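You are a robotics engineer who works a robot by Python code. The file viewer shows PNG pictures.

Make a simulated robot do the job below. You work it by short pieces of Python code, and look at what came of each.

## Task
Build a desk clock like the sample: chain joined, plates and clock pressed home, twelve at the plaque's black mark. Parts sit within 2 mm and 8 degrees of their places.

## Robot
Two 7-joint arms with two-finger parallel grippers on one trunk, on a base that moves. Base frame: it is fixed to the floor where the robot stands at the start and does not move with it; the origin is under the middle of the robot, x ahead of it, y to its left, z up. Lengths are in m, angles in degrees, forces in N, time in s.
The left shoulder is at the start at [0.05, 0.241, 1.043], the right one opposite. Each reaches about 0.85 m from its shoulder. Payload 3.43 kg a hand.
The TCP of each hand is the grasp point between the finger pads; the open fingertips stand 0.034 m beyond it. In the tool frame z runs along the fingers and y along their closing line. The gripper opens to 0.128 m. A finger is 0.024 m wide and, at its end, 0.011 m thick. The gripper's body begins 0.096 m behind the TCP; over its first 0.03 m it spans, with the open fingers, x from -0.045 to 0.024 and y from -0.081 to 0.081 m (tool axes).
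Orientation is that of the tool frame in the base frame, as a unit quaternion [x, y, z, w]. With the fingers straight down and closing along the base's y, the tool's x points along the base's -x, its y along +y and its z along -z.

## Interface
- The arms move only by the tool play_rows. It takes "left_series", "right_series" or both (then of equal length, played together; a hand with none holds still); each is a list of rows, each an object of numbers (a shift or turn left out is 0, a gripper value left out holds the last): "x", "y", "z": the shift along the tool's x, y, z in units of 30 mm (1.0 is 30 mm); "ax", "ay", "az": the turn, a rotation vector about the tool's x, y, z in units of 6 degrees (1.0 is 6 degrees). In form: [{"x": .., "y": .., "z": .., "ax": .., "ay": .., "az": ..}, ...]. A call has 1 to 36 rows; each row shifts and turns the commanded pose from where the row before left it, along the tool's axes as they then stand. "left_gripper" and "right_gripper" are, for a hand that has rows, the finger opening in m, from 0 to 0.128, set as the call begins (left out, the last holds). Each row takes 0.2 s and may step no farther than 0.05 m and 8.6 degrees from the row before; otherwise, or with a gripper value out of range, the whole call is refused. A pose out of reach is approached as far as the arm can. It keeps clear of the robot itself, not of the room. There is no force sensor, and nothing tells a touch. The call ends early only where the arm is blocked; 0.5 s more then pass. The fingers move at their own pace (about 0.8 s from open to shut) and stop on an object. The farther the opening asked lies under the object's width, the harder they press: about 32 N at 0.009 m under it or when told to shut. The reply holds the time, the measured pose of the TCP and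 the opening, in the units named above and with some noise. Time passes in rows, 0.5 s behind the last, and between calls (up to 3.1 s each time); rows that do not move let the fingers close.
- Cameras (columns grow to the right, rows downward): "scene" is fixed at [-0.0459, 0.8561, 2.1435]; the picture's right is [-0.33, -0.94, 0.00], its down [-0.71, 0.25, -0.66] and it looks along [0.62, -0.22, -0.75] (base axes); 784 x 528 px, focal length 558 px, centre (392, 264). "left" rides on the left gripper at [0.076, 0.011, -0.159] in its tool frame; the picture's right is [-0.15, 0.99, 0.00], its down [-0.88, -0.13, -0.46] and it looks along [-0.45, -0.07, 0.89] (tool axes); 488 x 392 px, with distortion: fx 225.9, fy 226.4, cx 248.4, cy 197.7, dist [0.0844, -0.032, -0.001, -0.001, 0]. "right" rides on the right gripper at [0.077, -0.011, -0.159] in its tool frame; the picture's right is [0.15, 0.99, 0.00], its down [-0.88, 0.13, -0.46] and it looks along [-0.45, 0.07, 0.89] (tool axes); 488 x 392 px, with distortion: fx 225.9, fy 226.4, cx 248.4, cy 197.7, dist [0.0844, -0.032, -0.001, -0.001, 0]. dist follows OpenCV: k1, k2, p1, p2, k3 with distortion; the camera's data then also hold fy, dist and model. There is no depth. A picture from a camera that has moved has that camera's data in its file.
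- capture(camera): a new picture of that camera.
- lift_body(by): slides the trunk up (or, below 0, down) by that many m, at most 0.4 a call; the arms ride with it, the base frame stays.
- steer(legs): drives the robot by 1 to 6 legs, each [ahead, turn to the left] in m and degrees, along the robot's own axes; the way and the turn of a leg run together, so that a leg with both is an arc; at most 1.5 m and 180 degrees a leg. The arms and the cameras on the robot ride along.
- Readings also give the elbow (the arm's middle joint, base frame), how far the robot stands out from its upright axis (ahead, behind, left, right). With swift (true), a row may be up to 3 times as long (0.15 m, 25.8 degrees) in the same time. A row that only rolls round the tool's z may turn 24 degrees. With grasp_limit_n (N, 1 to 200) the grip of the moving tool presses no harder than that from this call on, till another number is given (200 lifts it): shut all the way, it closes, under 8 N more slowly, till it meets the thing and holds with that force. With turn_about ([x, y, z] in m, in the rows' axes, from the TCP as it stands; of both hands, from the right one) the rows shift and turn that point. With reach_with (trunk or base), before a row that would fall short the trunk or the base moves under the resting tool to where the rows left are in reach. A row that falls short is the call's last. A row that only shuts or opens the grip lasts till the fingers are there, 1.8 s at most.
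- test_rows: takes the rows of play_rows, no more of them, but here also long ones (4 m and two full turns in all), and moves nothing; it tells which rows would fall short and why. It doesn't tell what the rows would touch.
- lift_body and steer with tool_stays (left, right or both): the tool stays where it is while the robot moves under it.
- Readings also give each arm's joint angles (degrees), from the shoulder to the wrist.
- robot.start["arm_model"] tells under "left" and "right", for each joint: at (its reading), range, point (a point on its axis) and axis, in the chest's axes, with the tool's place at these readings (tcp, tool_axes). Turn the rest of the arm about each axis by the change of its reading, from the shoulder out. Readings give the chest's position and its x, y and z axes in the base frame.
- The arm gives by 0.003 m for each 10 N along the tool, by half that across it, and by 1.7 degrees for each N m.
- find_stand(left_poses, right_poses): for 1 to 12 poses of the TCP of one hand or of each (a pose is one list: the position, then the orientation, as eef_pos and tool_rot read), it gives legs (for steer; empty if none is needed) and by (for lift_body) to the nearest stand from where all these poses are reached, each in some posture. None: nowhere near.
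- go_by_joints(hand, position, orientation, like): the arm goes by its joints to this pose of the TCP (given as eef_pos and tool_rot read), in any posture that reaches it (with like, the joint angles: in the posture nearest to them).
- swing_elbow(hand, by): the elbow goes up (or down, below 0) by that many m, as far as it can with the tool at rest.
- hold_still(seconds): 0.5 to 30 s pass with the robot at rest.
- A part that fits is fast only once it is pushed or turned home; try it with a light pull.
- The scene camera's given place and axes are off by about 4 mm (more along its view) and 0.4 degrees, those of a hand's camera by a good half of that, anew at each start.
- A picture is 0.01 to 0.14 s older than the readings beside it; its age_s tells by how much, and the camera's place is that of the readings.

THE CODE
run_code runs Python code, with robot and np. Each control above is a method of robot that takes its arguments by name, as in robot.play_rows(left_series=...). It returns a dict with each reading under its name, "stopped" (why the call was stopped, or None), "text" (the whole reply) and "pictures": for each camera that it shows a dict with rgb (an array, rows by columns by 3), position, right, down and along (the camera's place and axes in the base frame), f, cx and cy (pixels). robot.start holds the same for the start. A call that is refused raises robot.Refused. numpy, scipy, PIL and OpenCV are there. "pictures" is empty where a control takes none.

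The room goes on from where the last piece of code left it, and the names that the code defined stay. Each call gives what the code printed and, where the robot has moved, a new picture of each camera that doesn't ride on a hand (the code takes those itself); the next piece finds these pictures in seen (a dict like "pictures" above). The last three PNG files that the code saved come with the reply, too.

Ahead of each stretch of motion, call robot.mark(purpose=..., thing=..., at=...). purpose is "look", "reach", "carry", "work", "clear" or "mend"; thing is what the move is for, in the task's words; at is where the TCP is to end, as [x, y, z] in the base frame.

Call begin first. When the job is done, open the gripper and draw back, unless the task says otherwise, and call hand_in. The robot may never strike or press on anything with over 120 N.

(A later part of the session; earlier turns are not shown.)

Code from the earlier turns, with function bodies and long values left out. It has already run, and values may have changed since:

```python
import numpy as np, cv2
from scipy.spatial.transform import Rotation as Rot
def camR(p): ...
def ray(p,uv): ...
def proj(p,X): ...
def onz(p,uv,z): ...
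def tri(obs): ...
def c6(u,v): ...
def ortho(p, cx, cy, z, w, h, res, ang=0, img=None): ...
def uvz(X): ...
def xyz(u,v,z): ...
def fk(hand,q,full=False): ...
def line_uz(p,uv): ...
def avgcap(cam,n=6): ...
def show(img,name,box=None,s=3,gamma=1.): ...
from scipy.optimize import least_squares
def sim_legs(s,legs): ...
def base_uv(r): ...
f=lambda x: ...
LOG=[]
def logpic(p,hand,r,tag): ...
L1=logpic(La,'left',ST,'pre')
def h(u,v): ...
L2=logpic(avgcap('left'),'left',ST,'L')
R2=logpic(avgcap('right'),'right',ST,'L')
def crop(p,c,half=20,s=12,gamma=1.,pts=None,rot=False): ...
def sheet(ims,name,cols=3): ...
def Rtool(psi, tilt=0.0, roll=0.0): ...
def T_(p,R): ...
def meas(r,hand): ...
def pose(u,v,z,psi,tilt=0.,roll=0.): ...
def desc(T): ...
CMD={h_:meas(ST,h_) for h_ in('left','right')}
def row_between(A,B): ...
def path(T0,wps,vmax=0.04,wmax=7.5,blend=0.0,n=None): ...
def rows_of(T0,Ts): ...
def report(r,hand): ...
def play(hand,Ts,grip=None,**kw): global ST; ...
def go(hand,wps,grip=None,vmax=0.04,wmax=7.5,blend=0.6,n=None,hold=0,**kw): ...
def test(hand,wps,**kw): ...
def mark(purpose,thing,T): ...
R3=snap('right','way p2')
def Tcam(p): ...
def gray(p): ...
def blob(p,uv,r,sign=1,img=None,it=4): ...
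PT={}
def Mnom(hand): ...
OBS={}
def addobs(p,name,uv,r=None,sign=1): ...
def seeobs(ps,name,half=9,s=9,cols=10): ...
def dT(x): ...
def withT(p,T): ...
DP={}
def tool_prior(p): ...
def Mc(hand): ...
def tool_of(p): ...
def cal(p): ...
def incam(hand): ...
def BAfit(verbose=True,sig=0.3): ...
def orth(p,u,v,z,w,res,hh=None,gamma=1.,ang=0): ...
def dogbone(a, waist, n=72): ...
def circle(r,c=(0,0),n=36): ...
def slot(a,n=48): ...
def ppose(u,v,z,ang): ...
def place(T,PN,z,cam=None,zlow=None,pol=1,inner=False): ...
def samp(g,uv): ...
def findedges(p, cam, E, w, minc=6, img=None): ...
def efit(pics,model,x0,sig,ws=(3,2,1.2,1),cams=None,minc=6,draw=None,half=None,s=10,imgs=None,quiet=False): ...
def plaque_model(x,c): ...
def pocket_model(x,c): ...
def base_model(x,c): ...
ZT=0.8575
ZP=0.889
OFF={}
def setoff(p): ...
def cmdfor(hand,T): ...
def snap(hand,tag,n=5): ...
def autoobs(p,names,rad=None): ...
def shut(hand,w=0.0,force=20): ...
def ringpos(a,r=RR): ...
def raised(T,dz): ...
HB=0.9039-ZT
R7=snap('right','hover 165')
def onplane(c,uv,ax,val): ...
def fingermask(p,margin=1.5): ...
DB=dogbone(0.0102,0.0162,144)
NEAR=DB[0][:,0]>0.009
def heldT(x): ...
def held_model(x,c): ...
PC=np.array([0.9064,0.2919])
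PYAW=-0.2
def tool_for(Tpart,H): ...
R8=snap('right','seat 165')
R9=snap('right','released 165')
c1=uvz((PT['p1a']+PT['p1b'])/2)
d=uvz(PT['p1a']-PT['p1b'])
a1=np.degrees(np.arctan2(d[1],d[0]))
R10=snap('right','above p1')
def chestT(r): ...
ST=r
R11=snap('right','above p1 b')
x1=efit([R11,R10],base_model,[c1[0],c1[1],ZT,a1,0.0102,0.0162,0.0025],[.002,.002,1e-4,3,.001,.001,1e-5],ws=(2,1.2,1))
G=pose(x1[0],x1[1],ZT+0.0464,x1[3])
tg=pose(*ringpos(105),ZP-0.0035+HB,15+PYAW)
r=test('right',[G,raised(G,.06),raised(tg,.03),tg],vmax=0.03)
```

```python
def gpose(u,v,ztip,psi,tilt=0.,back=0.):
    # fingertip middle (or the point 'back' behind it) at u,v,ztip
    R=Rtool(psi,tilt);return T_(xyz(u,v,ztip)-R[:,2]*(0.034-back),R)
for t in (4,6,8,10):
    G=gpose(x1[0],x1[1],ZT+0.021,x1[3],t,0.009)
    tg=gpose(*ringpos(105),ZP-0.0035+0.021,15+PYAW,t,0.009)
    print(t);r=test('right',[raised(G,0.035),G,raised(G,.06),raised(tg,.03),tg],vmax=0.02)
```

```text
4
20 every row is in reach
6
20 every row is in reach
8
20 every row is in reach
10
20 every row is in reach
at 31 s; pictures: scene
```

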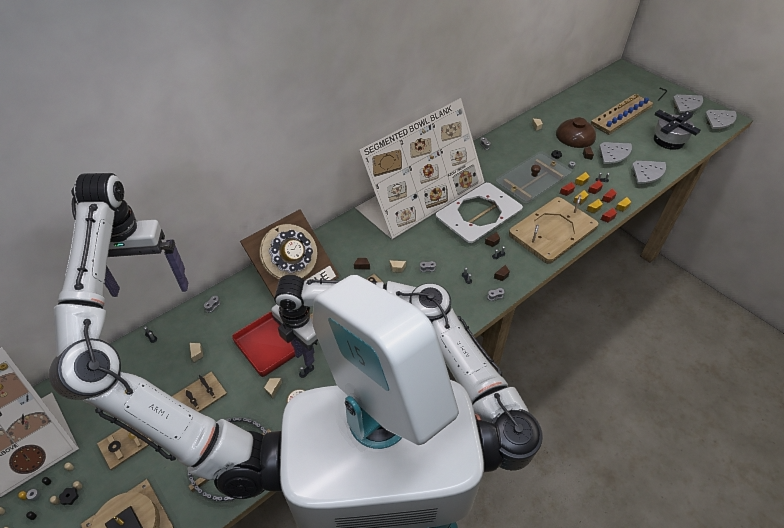

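```python
G=gpose(x1[0],x1[1],ZT+0.021,x1[3],6,0.009)
mark('reach','pin link',G)
go('right',[raised(G,0.03),G],vmax=0.018)
R12=snap('right','at p1')
def relfit(p,model,x0,sig,**kw): return efit([p],model,x0,sig,**kw)
autoobs(R12,['p1a','p1b','sBL','sFL','r0a','r0b','r1a','r1b']);BAfit()
def link_in_tool(p,x): return np.linalg.inv(tool_of(p))@ppose(*x[:4])
xx=efit([R12],base_model,x1,[.002,.002,1e-5,3,.001,.001,1e-5],ws=(2,1.2,1),draw='b.png',half=35,s=14)
setoff(R12);print(desc(tool_of(R12)),desc(G))
```

```text
right t 32.7 meas [ 0.9774  0.5029  0.9031 96.7865  5.5414  0.1173] | meas-cmd mm [-0.3  0.2 -0.3] deg [ 0.04 -0.46  0.12] grip 0.0258 q [87.5, -15.7, -92.7, 61.9, 93.4, -84.0, -54.3] chest z 1.1681 stopped None
   ["right joints allow a turn about the tool's z of: [220.0, -110.0]"]
DM L [ 1.1674 -0.4719  1.8123  0.2293 -0.063  -0.0326] [0.526  0.6149 0.8499 0.1392 0.1014 0.1193]
DM R [ 0.9396  0.6711  6.7875 -0.2197  0.2786  0.465 ] [0.4188 0.3912 0.7645 0.0883 0.0909 0.1119] hw,pitch [0.0117 0.0257]
0 n 4 rms 0.12 [-0.11 -0.33 -0.06  0.03 -0.01 -0.03] []
1 n 7 rms 0.08 [ 0.3   0.68  0.03 -0.03  0.02 -0.04] []
2 n 8 rms 0.11 [ 0.69  0.02  0.02 -0.02  0.02  0.03] []
3 n 19 rms 0.08 [ 0.82  0.97  0.03 -0.06  0.04 -0.01] []
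4 n 18 rms 0.19 [ 0.17 -0.36 -0.24  0.03  0.01 -0.  ] [('r0a', array([-0.3,  0.8]))]
5 n 7 rms 0.12 [ 0.57 -0.76 -0.09  0.04  0.    0.  ] []
6 n 3 rms 0.27 [ 1.16 -0.11  0.42 -0.03 -0.01  0.07] []
8 n 8 rms 0.23 [-0.79 -0.09 -0.16 -0.01 -0.02 -0.  ] [('sBL', array([-0.7,  0.5]))]
9 n 4 rms 0.24 [-0.16 -0.09 -0.19  0.02 -0.03  0.03] []
11 n 3 rms 0.05 [ 0.07  0.03  0.04  0.01 -0.   -0.01] []
12 n 3 rms 0.05 [ 0.13 -0.01  0.14  0.01 -0.01 -0.01] []
13 n 2 rms 0.17 [ 0.37 -0.07  0.1   0.    0.    0.  ] []
fing [ 0.  -0.5  0.6  0.3 -0.1  0.3 -0.1 -0.1] [ 0.2  0.3  0.1 -0.1  0.1  0.1 -0.8 -0.4  0.8  0.2 -0.4 -0.1 -0.6  1.7  1.2  0.3 -0.4 -0.1]
fit [ 0.9773  0.5054  0.8575 96.8491  0.0103  0.0163  0.0025] sd [0.     0.0001 0.     0.2355 0.     0.0002 0.    ] n 68 med px 0.07
off [ 0.48  0.01 -0.07] [-0.5   0.13 -0.  ]
[ 0.9782  0.5027  0.9033 96.7237  5.5216  0.187 ] [ 0.9777  0.5027  0.9034 96.7449  6.      0.    ]
at 33 s; pictures: scene, b.png
```

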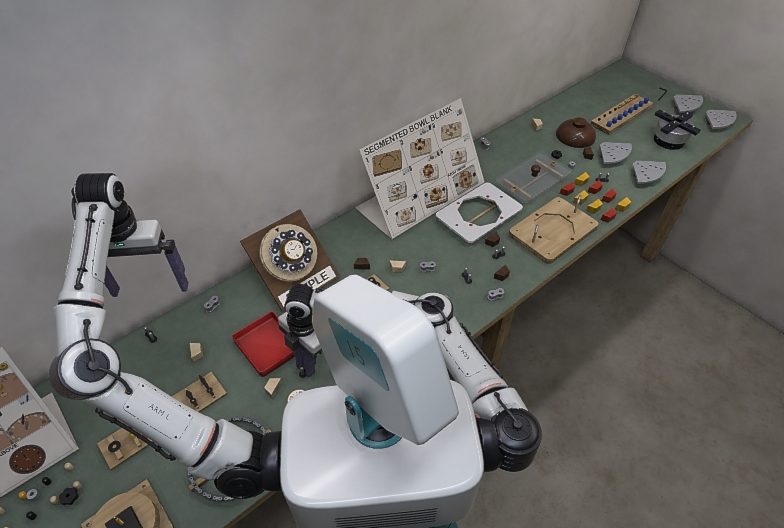

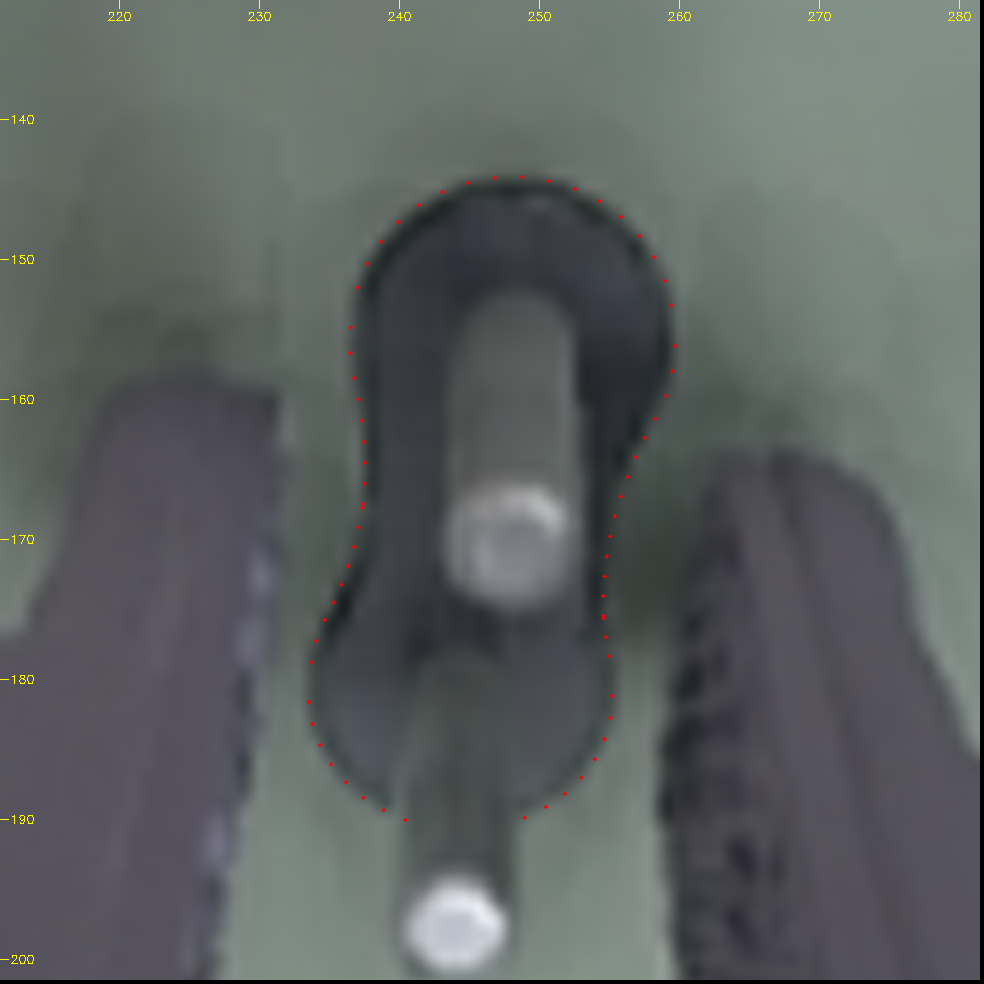

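```python
def grasp_H(p,x,flip=True):
    # part frame with its x toward the camera side
    return np.linalg.inv(tool_of(p))@ppose(x[0],x[1],x[2],x[3]+(180 if flip else 0))
def heldfit(p,H0,model,sig=(.002,.002,.3),ws=(2,1),**kw):
    f=lambda x:H0@T_([x[0],x[1],0],Rot.from_euler('z',np.radians(x[2])).as_matrix())
    x=efit([p],lambda x,c:model(f(x),c),[0,0,0],sig,ws=ws,cams=[incam(p['hand'])],**kw);return f(x)
pin_near=lambda T,c:place(T,DB,0.0025,c,0.)[NEAR]
H0=grasp_H(R12,xx)
shut('right')
R13=snap('right','hold p1');H=heldfit(R13,H0,pin_near);print(H)
TP=ppose(*ringpos(105),ZP-0.0035,15+PYAW+180);tg=tool_for(TP,H);print(desc(tg))
OFF['right']=(np.zeros(3),np.zeros(3))
mark('carry','pin link',tg)
wp=[raised(CMD['right'],0.065),raised(tg,0.045),raised(tg,0.013)]
r=test('right',wp+[tg],vmax=0.03)
if 'every row' in r['text']:
    go('right',wp,vmax=0.03)
    R14=snap('right','hover 105');show(R14['rgb'],'a.png',None,3)
    H2=heldfit(R14,H,pin_near,draw='b.png',half=30,s=16)
```

```text
right t 33.9 meas [ 0.977   0.5029  0.9029 96.747   5.7818 -0.2743] | meas-cmd mm [-0.7  0.2 -0.5] deg [ 0.   -0.22 -0.27] grip 0.0069 q [87.4, -15.2, -92.6, 62.7, 93.2, -83.6, -54.0] chest z 1.1681 stopped None
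   ["right joints allow a turn about the tool's z of: [220.0, -110.0]"]
fit [0.0004 0.0003 0.0013] sd [0.0001 0.0001 0.2999] n 48 med px 0.07
[[ 0.9954 -0.0022 -0.0962  0.002 ]
 [-0.0019 -1.      0.0032  0.0001]
 [-0.0962 -0.0031 -0.9954  0.0458]
 [ 0.      0.      0.      1.    ]]
[ 0.892   0.3368  0.9313 14.6733  5.5216  0.187 ]
17 every row is in reach
right t 37.5 meas [ 0.8919  0.3376  0.9456 14.7354  5.5457  0.0041] | meas-cmd mm [-0.1  0.7  1.3] deg [ 0.06  0.02 -0.18] grip 0.0068 q [95.5, 19.7, -93.6, 99.7, 92.0, -82.6, 30.5] chest z 1.1653 stopped None
   ["right joints allow a turn about the tool's z of: [140.0, -200.0]"]
fit [ 0.0003 -0.0002 -0.0009] sd [0.0001 0.0001 0.2998] n 48 med px 0.16
at 38 s; pictures: scene, a.png, b.png
```

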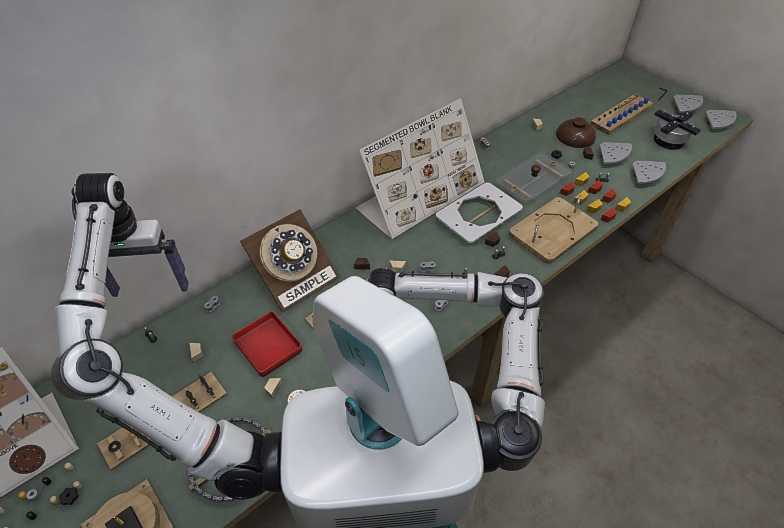

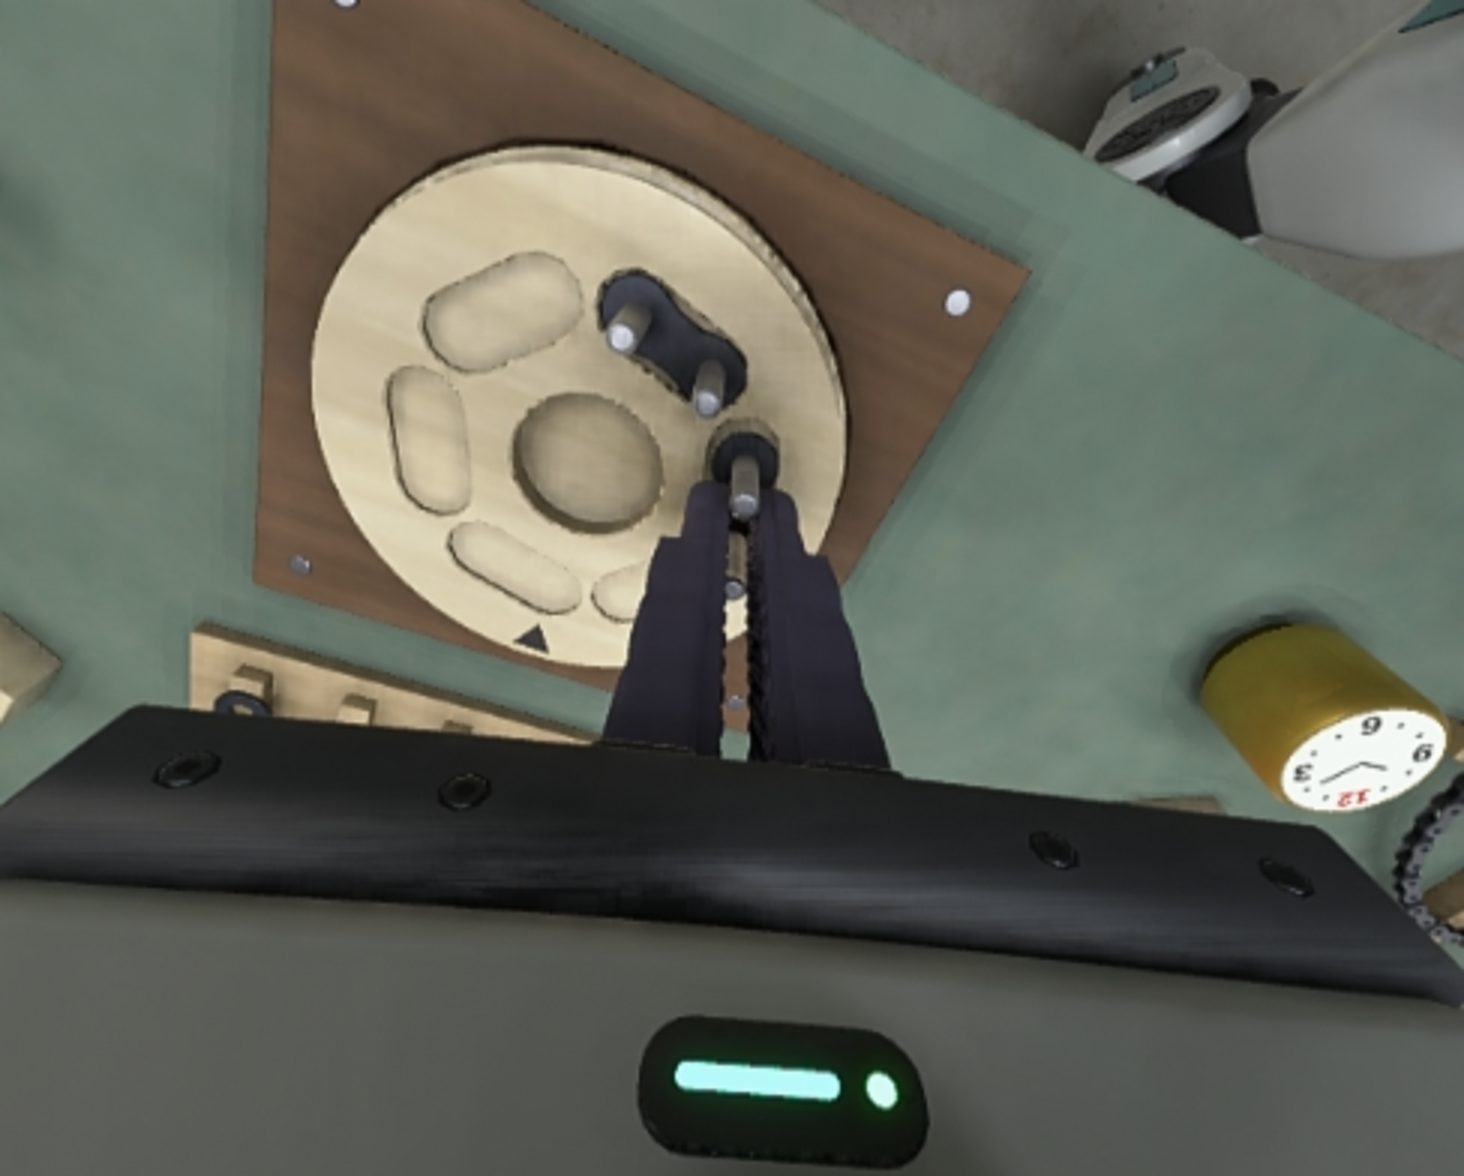

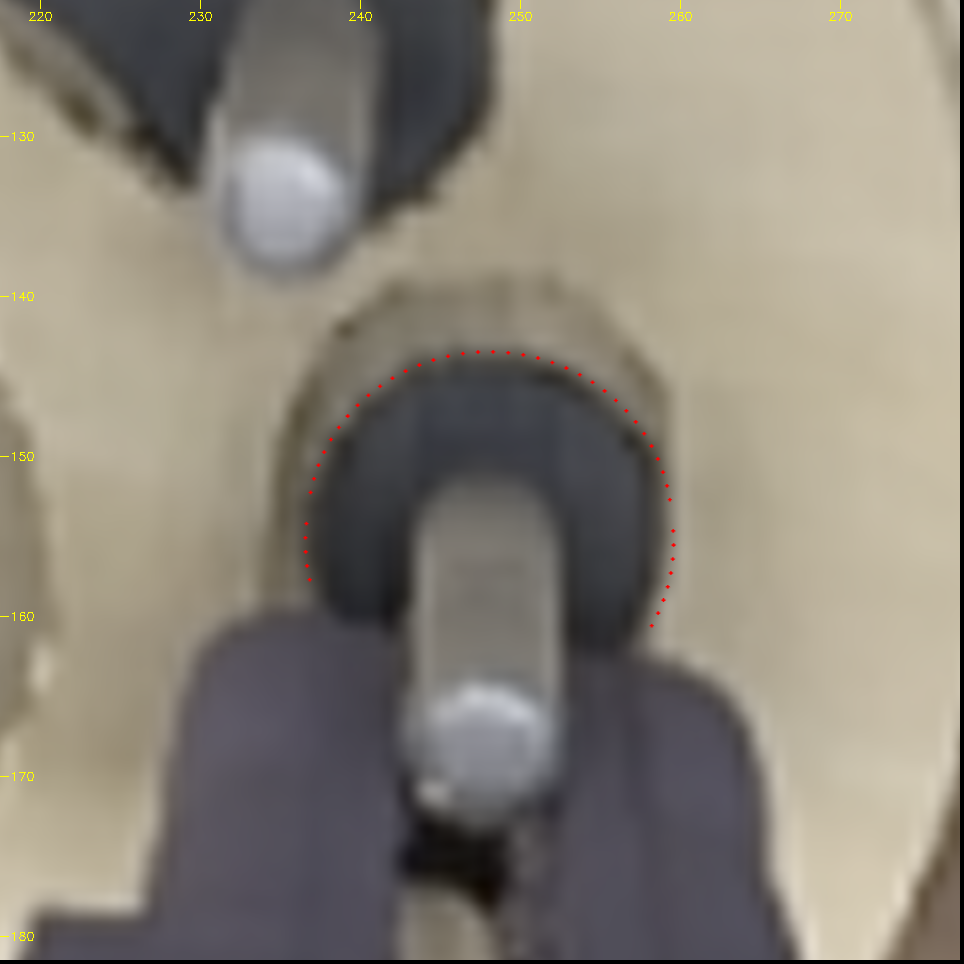

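```python
SCREWS=['sBL','sFL','sBR','sFR']
def plaque_edges(c,free):
    T=ppose(*PC,ZP,0);out=[place(T,circle(0.0791,n=120),0,pol=-1)]
    if 'hole' in free: out.append(place(T,circle(0.0239,n=60),0,pol=1))
    for a in free:
        if a!='hole': out.append(place(ppose(*ringpos(a),ZP-.0003,a+90+PYAW),slot(0.0105),0,pol=2))
    return np.vstack(out)
def resect(p,names=(),edges=None,verbose=True,draw=None):
    autoobs(p,names);nm=[n for n in names if (p['id'],n) in OBS]
    pri=tool_prior(p);M=Mc(p['hand']);sg=np.r_[.0008,.0008,.0004,[np.radians(.07)]*3];y=np.zeros(6)
    camf=lambda y:withT(p,pri@dT(y*sg)@M)
    for w in ((2,1.2,1) if edges else (1,)):
        if edges: E=edges(camf(y));e,n,ok=findedges(p,camf(y),E,w,3)
        def res(y):
            c=camf(y);R=[y]
            if nm: R.append((proj(c,[PT[k] for k in nm])-[OBS[(p['id'],k)] for k in nm]).ravel()/.35)
            if edges: R.append(((proj(c,E[ok,:3])-e[ok])*n[ok]).sum(1)/.5)
            return np.concatenate(R)
        so=least_squares(res,y,loss='soft_l1',f_scale=1.);y=so.x
    DP[p['id']]=y*sg
    if verbose:
        r=res(y);print('resect',np.round(y,1),'pts',nm,np.round(r[6:6+2*len(nm)]*.35,1),('edges %d med %.2f'%(ok.sum(),np.median(np.abs(r[6+2*len(nm):]))*.5) if edges else ''))
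    if draw:
        uv=proj(camf(y),E[ok,:3]);sheet([crop(p,(uv.min(0)+uv.max(0))/2,105,6,.8,uv)],draw,1)
FREE=['hole',45,-15,-75,225]
resect(R14,SCREWS,lambda c:plaque_edges(c,FREE),draw='a.png');setoff(R14)
Hm=H.copy();Hm[:3,3]=(H[:3,3]+H2[:3,3])/2
def lower(hand,T,steps=(0.008,0.004,0.0015,0)):
    C=cmdfor(hand,T);return play(hand,[raised(C,d) for d in steps])
tg=tool_for(TP,Hm);print(desc(tg))
lower('right',tg)
R15=snap('right','seat 105');resect(R15,SCREWS,lambda c:plaque_edges(c,FREE));print(desc(tool_of(R15)),uvz((tool_of(R15)@Hm)[:3,3]),ringpos(105))
sheet([crop(R15,(246,165),(40,35),14,.7)],'b.png',1)
```

```text
resect [ 0.5  0.7  1.9 -0.6  0.4 -0.9] pts ['sBL', 'sFL', 'sBR'] [-0.5  0.2 -0.8 -0.2 -0.4  0.7] edges 310 med 0.30
off [0.25 0.93 0.69] [-0.13 -0.08  0.04]
[ 0.8922  0.3368  0.9313 14.6733  5.5216  0.187 ]
right t 38.5 meas [ 0.892   0.3358  0.9326 14.7337  5.4368  0.0397] | meas-cmd mm [ 0.1 -0.1  2. ] deg [ 0.12 -0.04 -0.29] grip 0.0068 q [94.8, 19.8, -95.3, 99.7, 91.2, -80.9, 30.3] chest z 1.166 stopped None
   ["right joints allow a turn about the tool's z of: [140.0, -200.0]"]
resect [-0.2  0.7  0.7 -1.1  0.  -0.5] pts ['sBL', 'sFL', 'sBR'] [-0.7  0.6 -0.7 -0.7 -0.7  0.5] edges 310 med 0.31
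[ 0.8922  0.3366  0.9332 14.7937  5.566   0.0574] [0.8944 0.3374 0.8874] [0.8943 0.3377]
at 39 s; pictures: scene, a.png, b.png
```

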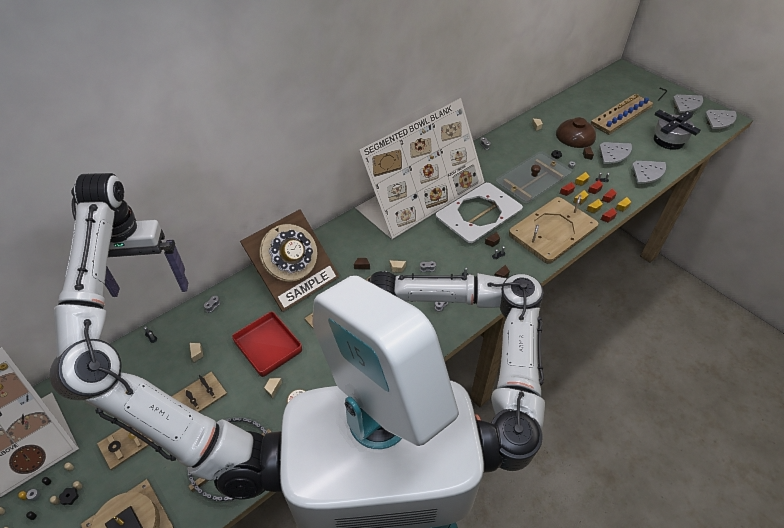

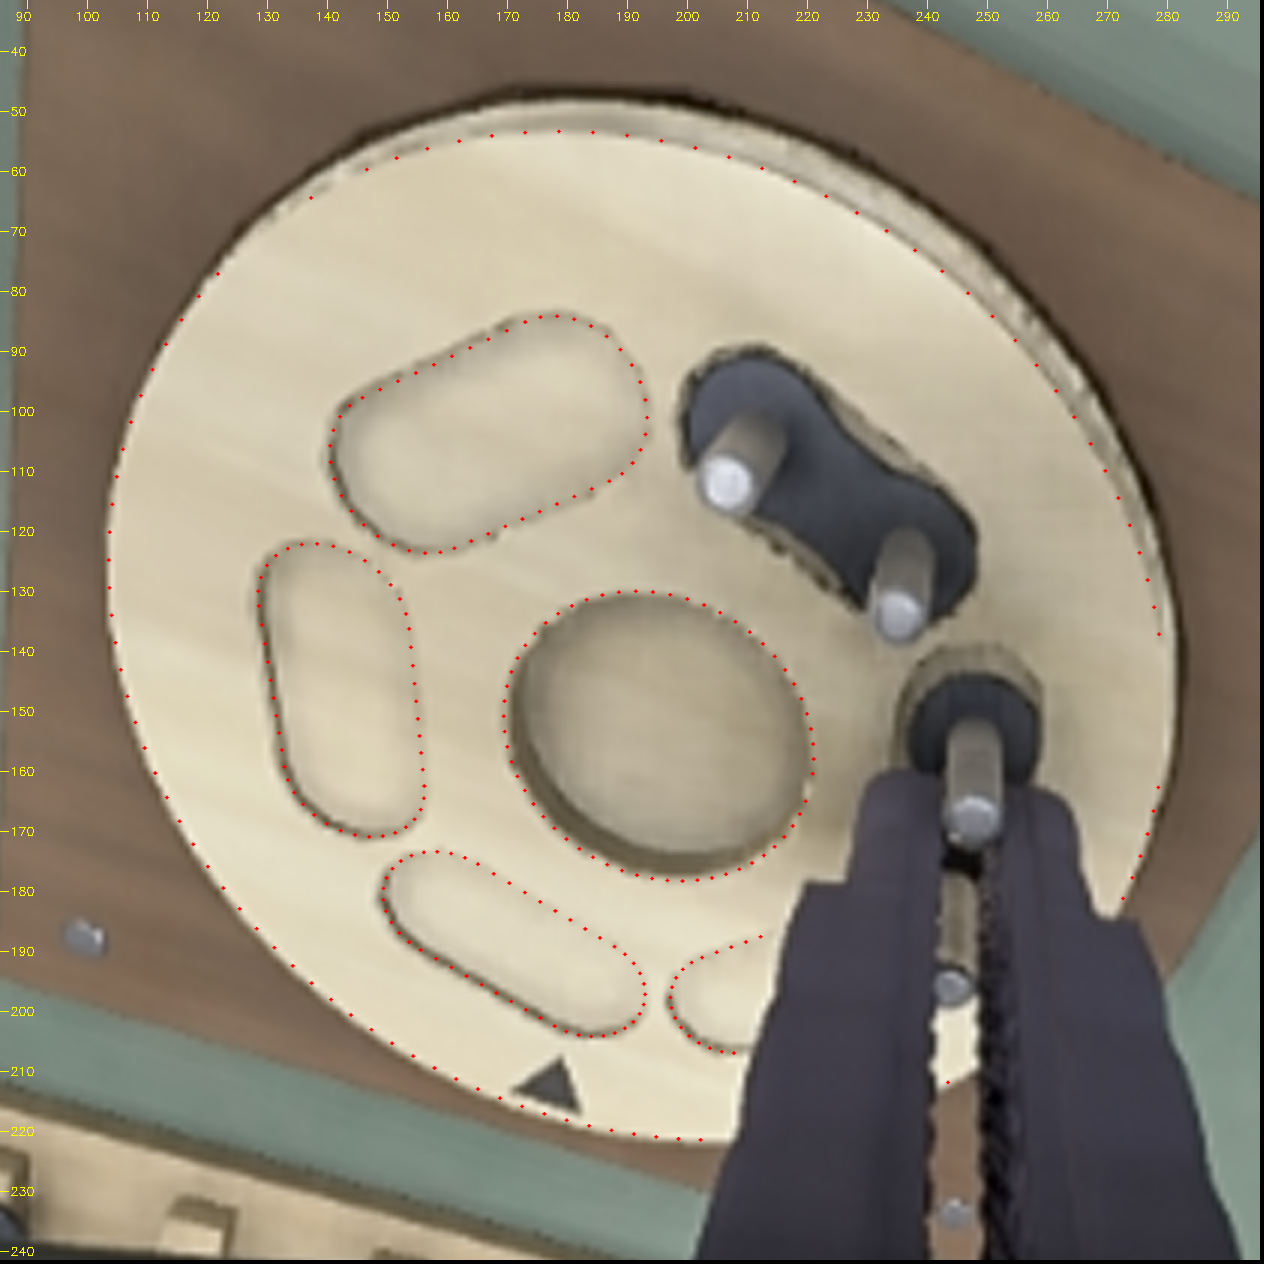

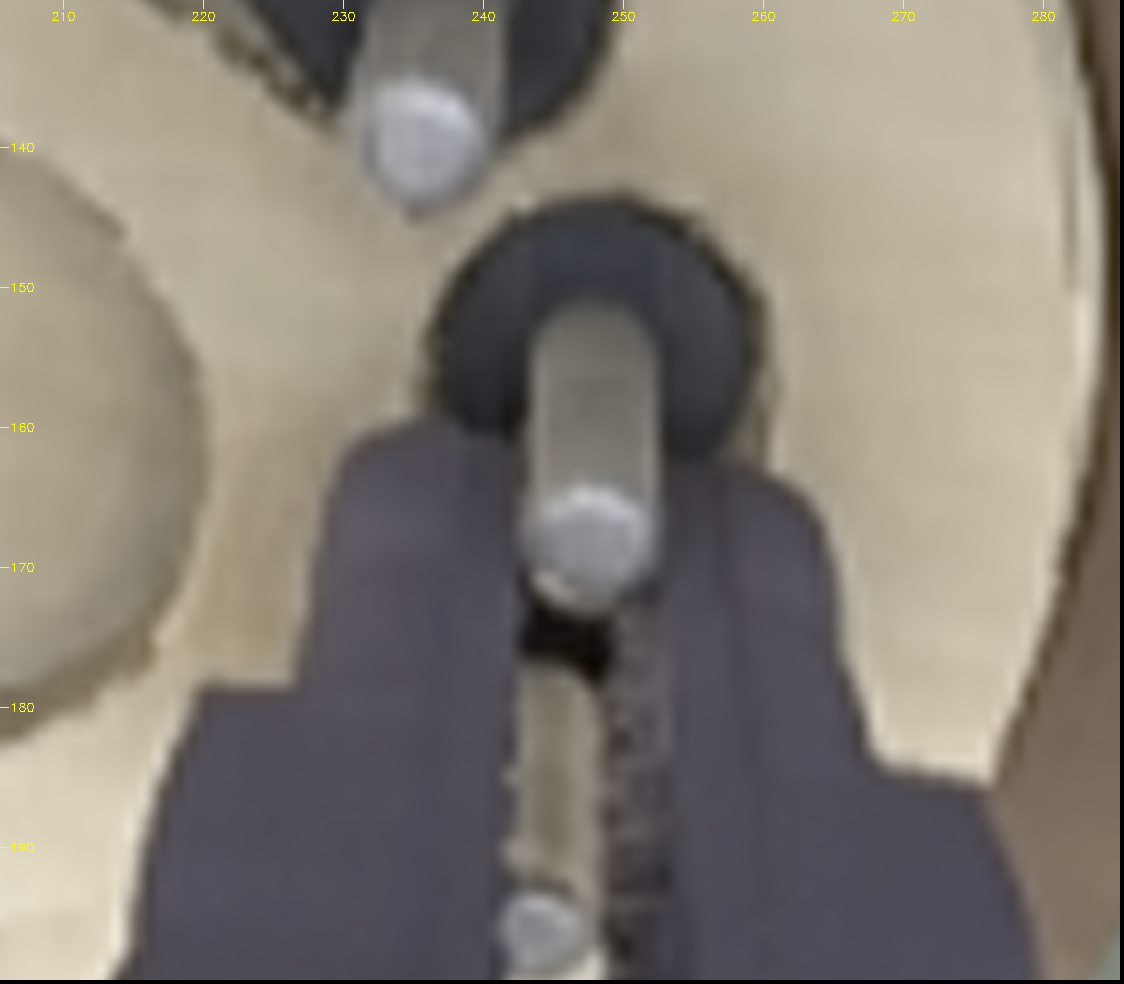

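```python
mark('clear','pin link',raised(CMD['right'],0.08))
shut('right',0.026)
R16=snap('right','released 105');resect(R16,SCREWS,lambda c:plaque_edges(c,FREE));print(desc(tool_of(R16)))
for p in (R7,R8,R9): resect(p,SCREWS,lambda c:plaque_edges(c,FREE));print(desc(tool_of(p)))
sheet([crop(R15,(240,160),(50,50),8,.7),crop(R16,(240,160),(50,50),8,.7)],'b.png',2)
RP=0.0254/2/np.sin(np.radians(15))
for a in (90,120,150,180):
    PT['q%d'%a]=xyz(*ringpos(a,RP),ZP-0.002+0.0306)
for p,ns in((R9,(150,180)),(R14,(150,180)),(R15,(150,180)),(R16,(90,120,150,180))): autoobs(p,['q%d'%a for a in ns],0.0034)
seeobs([R9,R14,R15,R16],'a.png',12,10,7)
for a in (150,180): X,e_=tri([(cal(p),OBS[(p['id'],'q%d'%a)]) for p in (R9,R14,R15,R16)]);print(a,uvz(X),ringpos(a,RP),np.round(e_,2))
```

```text
right t 39.3 meas [ 0.8923  0.3366  0.9315 14.7337  5.4368  0.0397] | meas-cmd mm [0.4 0.7 0.9] deg [ 0.12 -0.04 -0.29] grip 0.0256 q [94.6, 19.7, -95.4, 99.8, 90.9, -80.8, 30.4] chest z 1.1658 stopped None
   ["right joints allow a turn about the tool's z of: [140.0, -200.0]"]
resect [ 0.9  0.1  1.9 -0.6  0.3 -0.5] pts ['sBL', 'sFL', 'sBR'] [-0.4  0.4 -0.7 -0.8 -0.2  0.4] edges 287 med 0.33
[ 0.8923  0.3366  0.9308 14.7457  5.5144  0.0666]
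resect [-0.9  0.1 -0.2 -0.3  0.1 -0.4] pts ['sBL', 'sFL', 'sBR', 'sFR'] [-1.   0.6 -0.5 -0.1 -0.2 -0.  -0.2  0.1] edges 340 med 0.28
[ 0.8603  0.3039  0.9456 74.8397  0.0553  0.0562]
resect [-0.3  0.2 -0.6 -0.4  0.6  0.4] pts ['sBL', 'sFL', 'sBR', 'sFR'] [-0.8  0.5 -0.2 -0.2 -0.2 -0.1 -0.3 -0.1] edges 338 med 0.33
[ 0.861   0.3043  0.9323 74.805   0.0351  0.029 ]
resect [ 1.3 -1.1  0.7 -0.7  0.9 -0.9] pts ['sBL', 'sBR', 'sFR'] [-0.7  0.3 -0.4 -0.  -0.2 -0.2] edges 318 med 0.34
[ 0.861   0.3046  0.9311 74.7735  0.0586  0.0772]
fail 17 q90 [243.8568 198.186 ] None
150 [0.8631 0.3168 0.9175] [0.864  0.3166] [0.86 0.34 0.59 0.27]
180 [0.8575 0.292  0.9157] [0.8573 0.2921] [0.33 0.31 0.33 0.25]
at 39 s; pictures: scene, b.png, a.png
```

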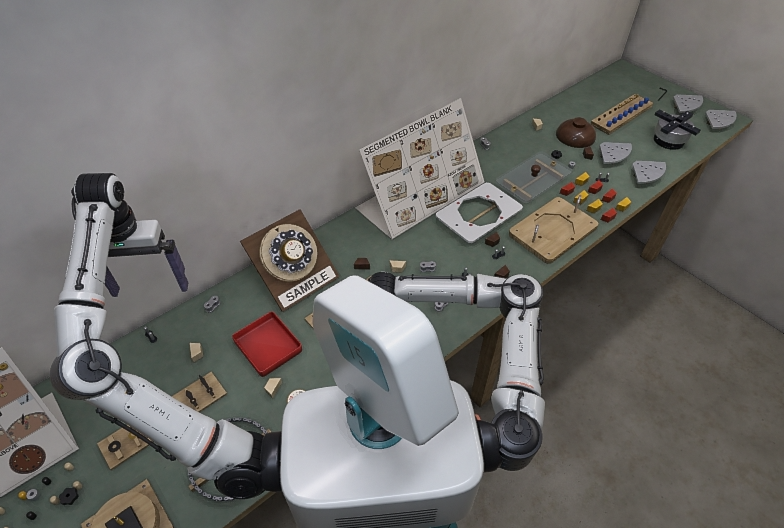

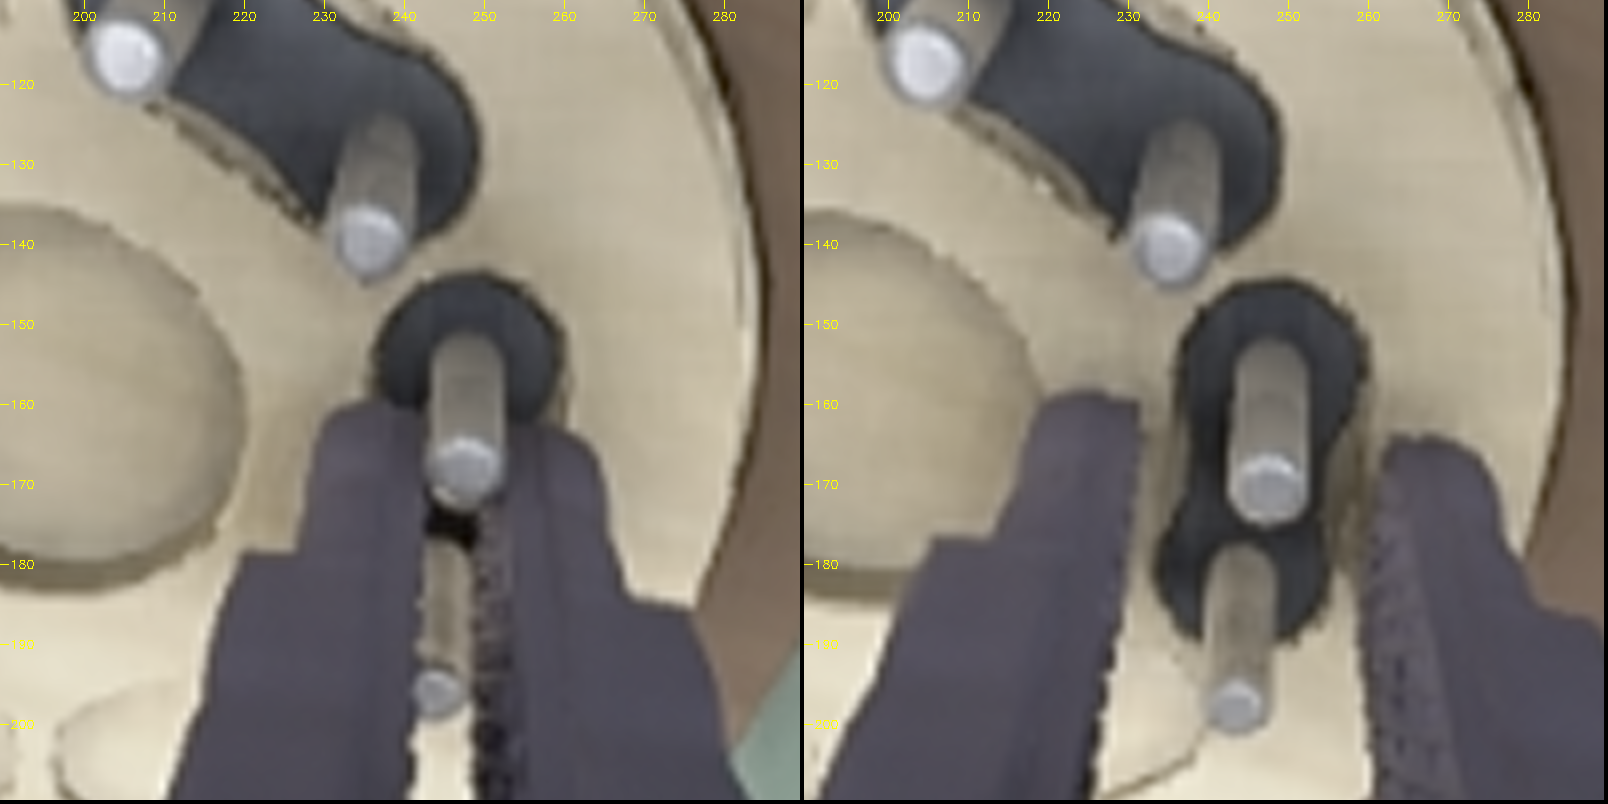

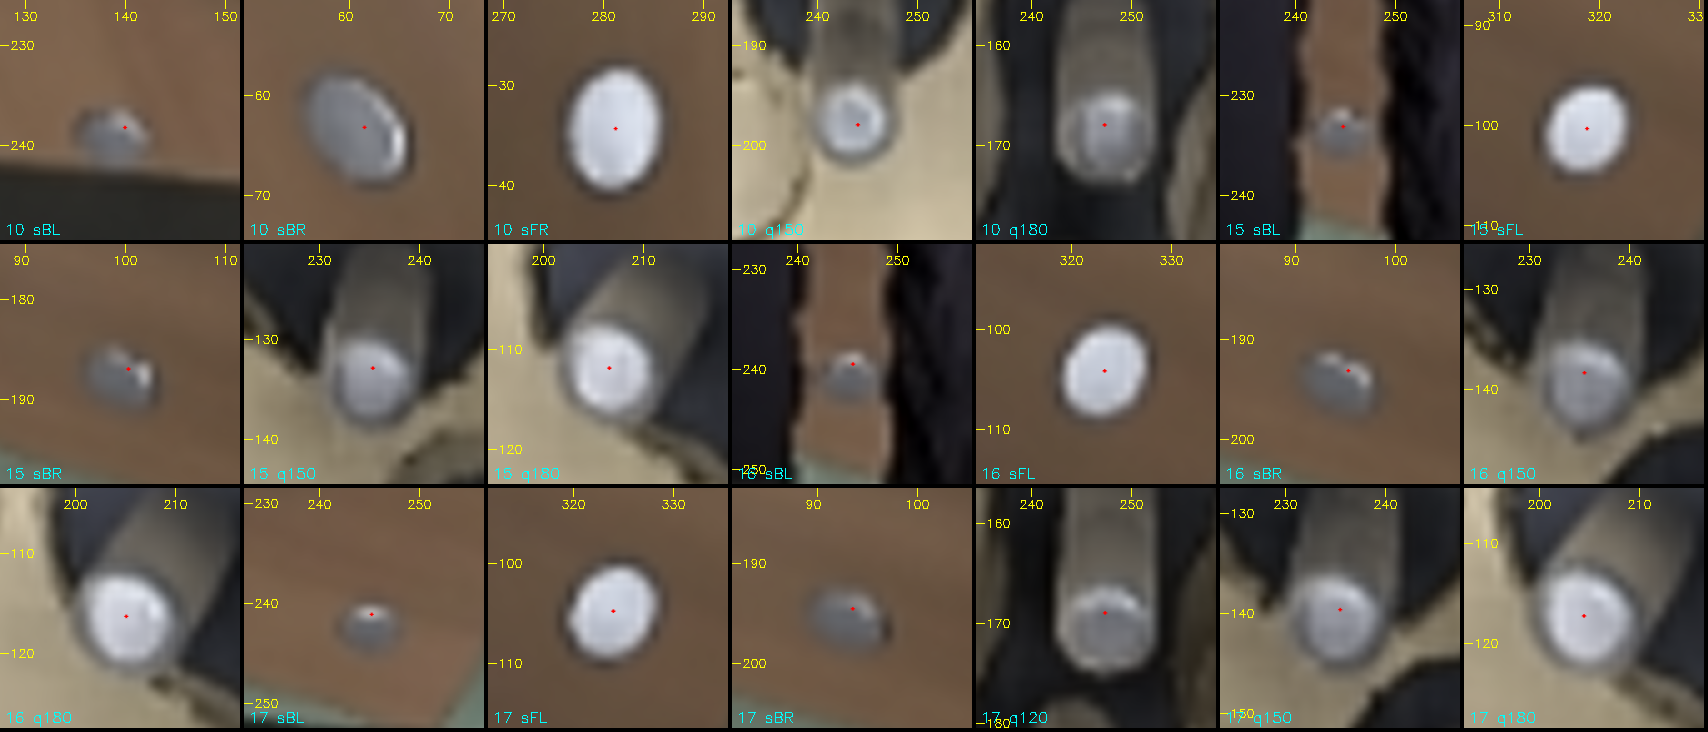

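```python
def chroma(p):
    a=np.array(p['rgb'],np.float32);return np.clip((a[...,2]-a[...,0])/(a[...,2]+a[...,0]+10)*400,-200,5)
def addobs(p,name,uv,r=None,sign=1):
    if r is not None:
        q=blob(p,uv,r,sign,img=chroma(p) if (name[0] in 'sq' and r>2) else None)
        if q is None or np.linalg.norm(q-uv)>max(2.5,r*1.2): print('fail',p['id'],name,uv,q);OBS.pop((p['id'],name),None);return
        uv=q
    OBS[(p['id'],name)]=np.array(uv,float)
for p in LOG[4:]:
    nm=[n for (i,n) in OBS if i==p['id'] and n[0] in 'sq'];autoobs(p,nm)
for k_ in [k_ for k_ in OBS if k_[1][0]=='q']: OBS.pop(k_)
OBS.pop((10,'sBL'),None);OBS.pop((4,'r0a'),None)
seeobs([R3,R7,R9,R14,R16],'a.png',9,9,10)
PAIRS=[('p2a','p2b'),('p1a','p1b')]
for k_ in [k_ for k_ in OBS if k_[1][0]=='r']: OBS.pop(k_)
BAfit(2)
sheet([orth(p,1.33,0.76,ZT+0.01,0.5,0.0004,0.17) for p in (L2,L1,R2)],'b.png',1)
```

```text
fail 5 sFL [309.3757   5.5159] None
fail 8 sFL [286.2426 215.9884] None
fail 9 sFL [288.821  221.9709] None
fail 10 q180 [247.9248 168.6766] None
fail 15 q150 [234.4978 134.2399] None
fail 15 q180 [206.1204 112.2541] None
fail 16 q150 [235.1362 139.9937] None
fail 16 q180 [205.1039 117.0124] None
fail 17 q120 [248.1117 170.9785] None
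fail 17 q150 [234.8909 141.0507] None
fail 17 q180 [204.4554 117.8725] None
DM L [ 1.3744 -0.7019  1.8487  0.1671 -0.117  -0.0119] [0.5236 0.6063 0.8488 0.1371 0.1002 0.1158]
DM R [ 0.6101  0.9057  6.9345 -0.1583  0.3619  0.5539] [0.4231 0.3748 0.6981 0.0816 0.092  0.1026] hw,pitch [0.0117 0.0257]
0 n 4 rms 0.12 [-0.15 -0.27 -0.06  0.03 -0.01 -0.03] []
1 n 7 rms 0.11 [-0.15  0.39 -0.02 -0.02 -0.02 -0.04] []
2 n 8 rms 0.11 [ 0.74 -0.03  0.03 -0.02  0.02  0.04] []
3 n 8 rms 0.11 [ 0.45  0.53  0.   -0.03  0.02 -0.  ] []
4 n 7 rms 0.14 [-0.09 -0.5  -0.32  0.04 -0.01  0.05] []
5 n 3 rms 0.09 [ 0.26 -0.82 -0.1   0.01  0.   -0.01] []
6 n 3 rms 0.20 [ 0.92 -0.15  0.21 -0.02 -0.    0.05] []
8 n 3 rms 0.15 [-0.99  0.12 -0.27  0.01 -0.02 -0.01] []
9 n 3 rms 0.10 [-0.37  0.06 -0.09  0.01  0.    0.04] []
10 n 2 rms 0.10 [ 0.85 -0.79 -0.1   0.01  0.01 -0.03] []
11 n 3 rms 0.04 [ 0.01  0.1  -0.03 -0.    0.   -0.01] []
12 n 3 rms 0.02 [ 0.08  0.07  0.05  0.   -0.   -0.  ] []
13 n 2 rms 0.15 [ 0.26  0.1   0.08 -0.    0.    0.  ] []
15 n 3 rms 0.15 [ 0.08  0.55  0.31 -0.02  0.   -0.02] []
16 n 3 rms 0.69 [-0.11  0.36 -0.03 -0.02  0.    0.03] [('sBL', array([-1.7,  0.1]))]
17 n 3 rms 0.10 [ 0.83  0.11  0.34 -0.01  0.01 -0.02] []
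fing [ 0.  -0.4  0.6  0.3 -0.1  0.3 -0.1 -0.1] [ 0.1  0.3  0.  -0.1  0.1 -0.  -0.7 -0.5  0.7  0.2 -0.4 -0.1 -0.6  1.7  1.2  0.3 -0.4 -0.1]
sFL [0.8218 0.3771 0.8747] [0.35 0.37 0.75]
sBL [0.9911 0.3766 0.8746] [0.4  0.43 0.76]
sBR [0.9904 0.207  0.8746] [0.58 0.54 0.76]
sFR [0.8213 0.2075 0.8747] [0.54 0.51 0.76]
p2b [0.9065 0.472  0.8892] [0.37 0.38 0.82]
p2a [0.917  0.4953 0.8892] [0.39 0.39 0.82]
p1b [0.9787 0.4919 0.8892] [0.37 0.42 0.88]
p1a [0.9755 0.5174 0.8892] [0.39 0.43 0.87]
at 39 s; pictures: a.png, b.png
```

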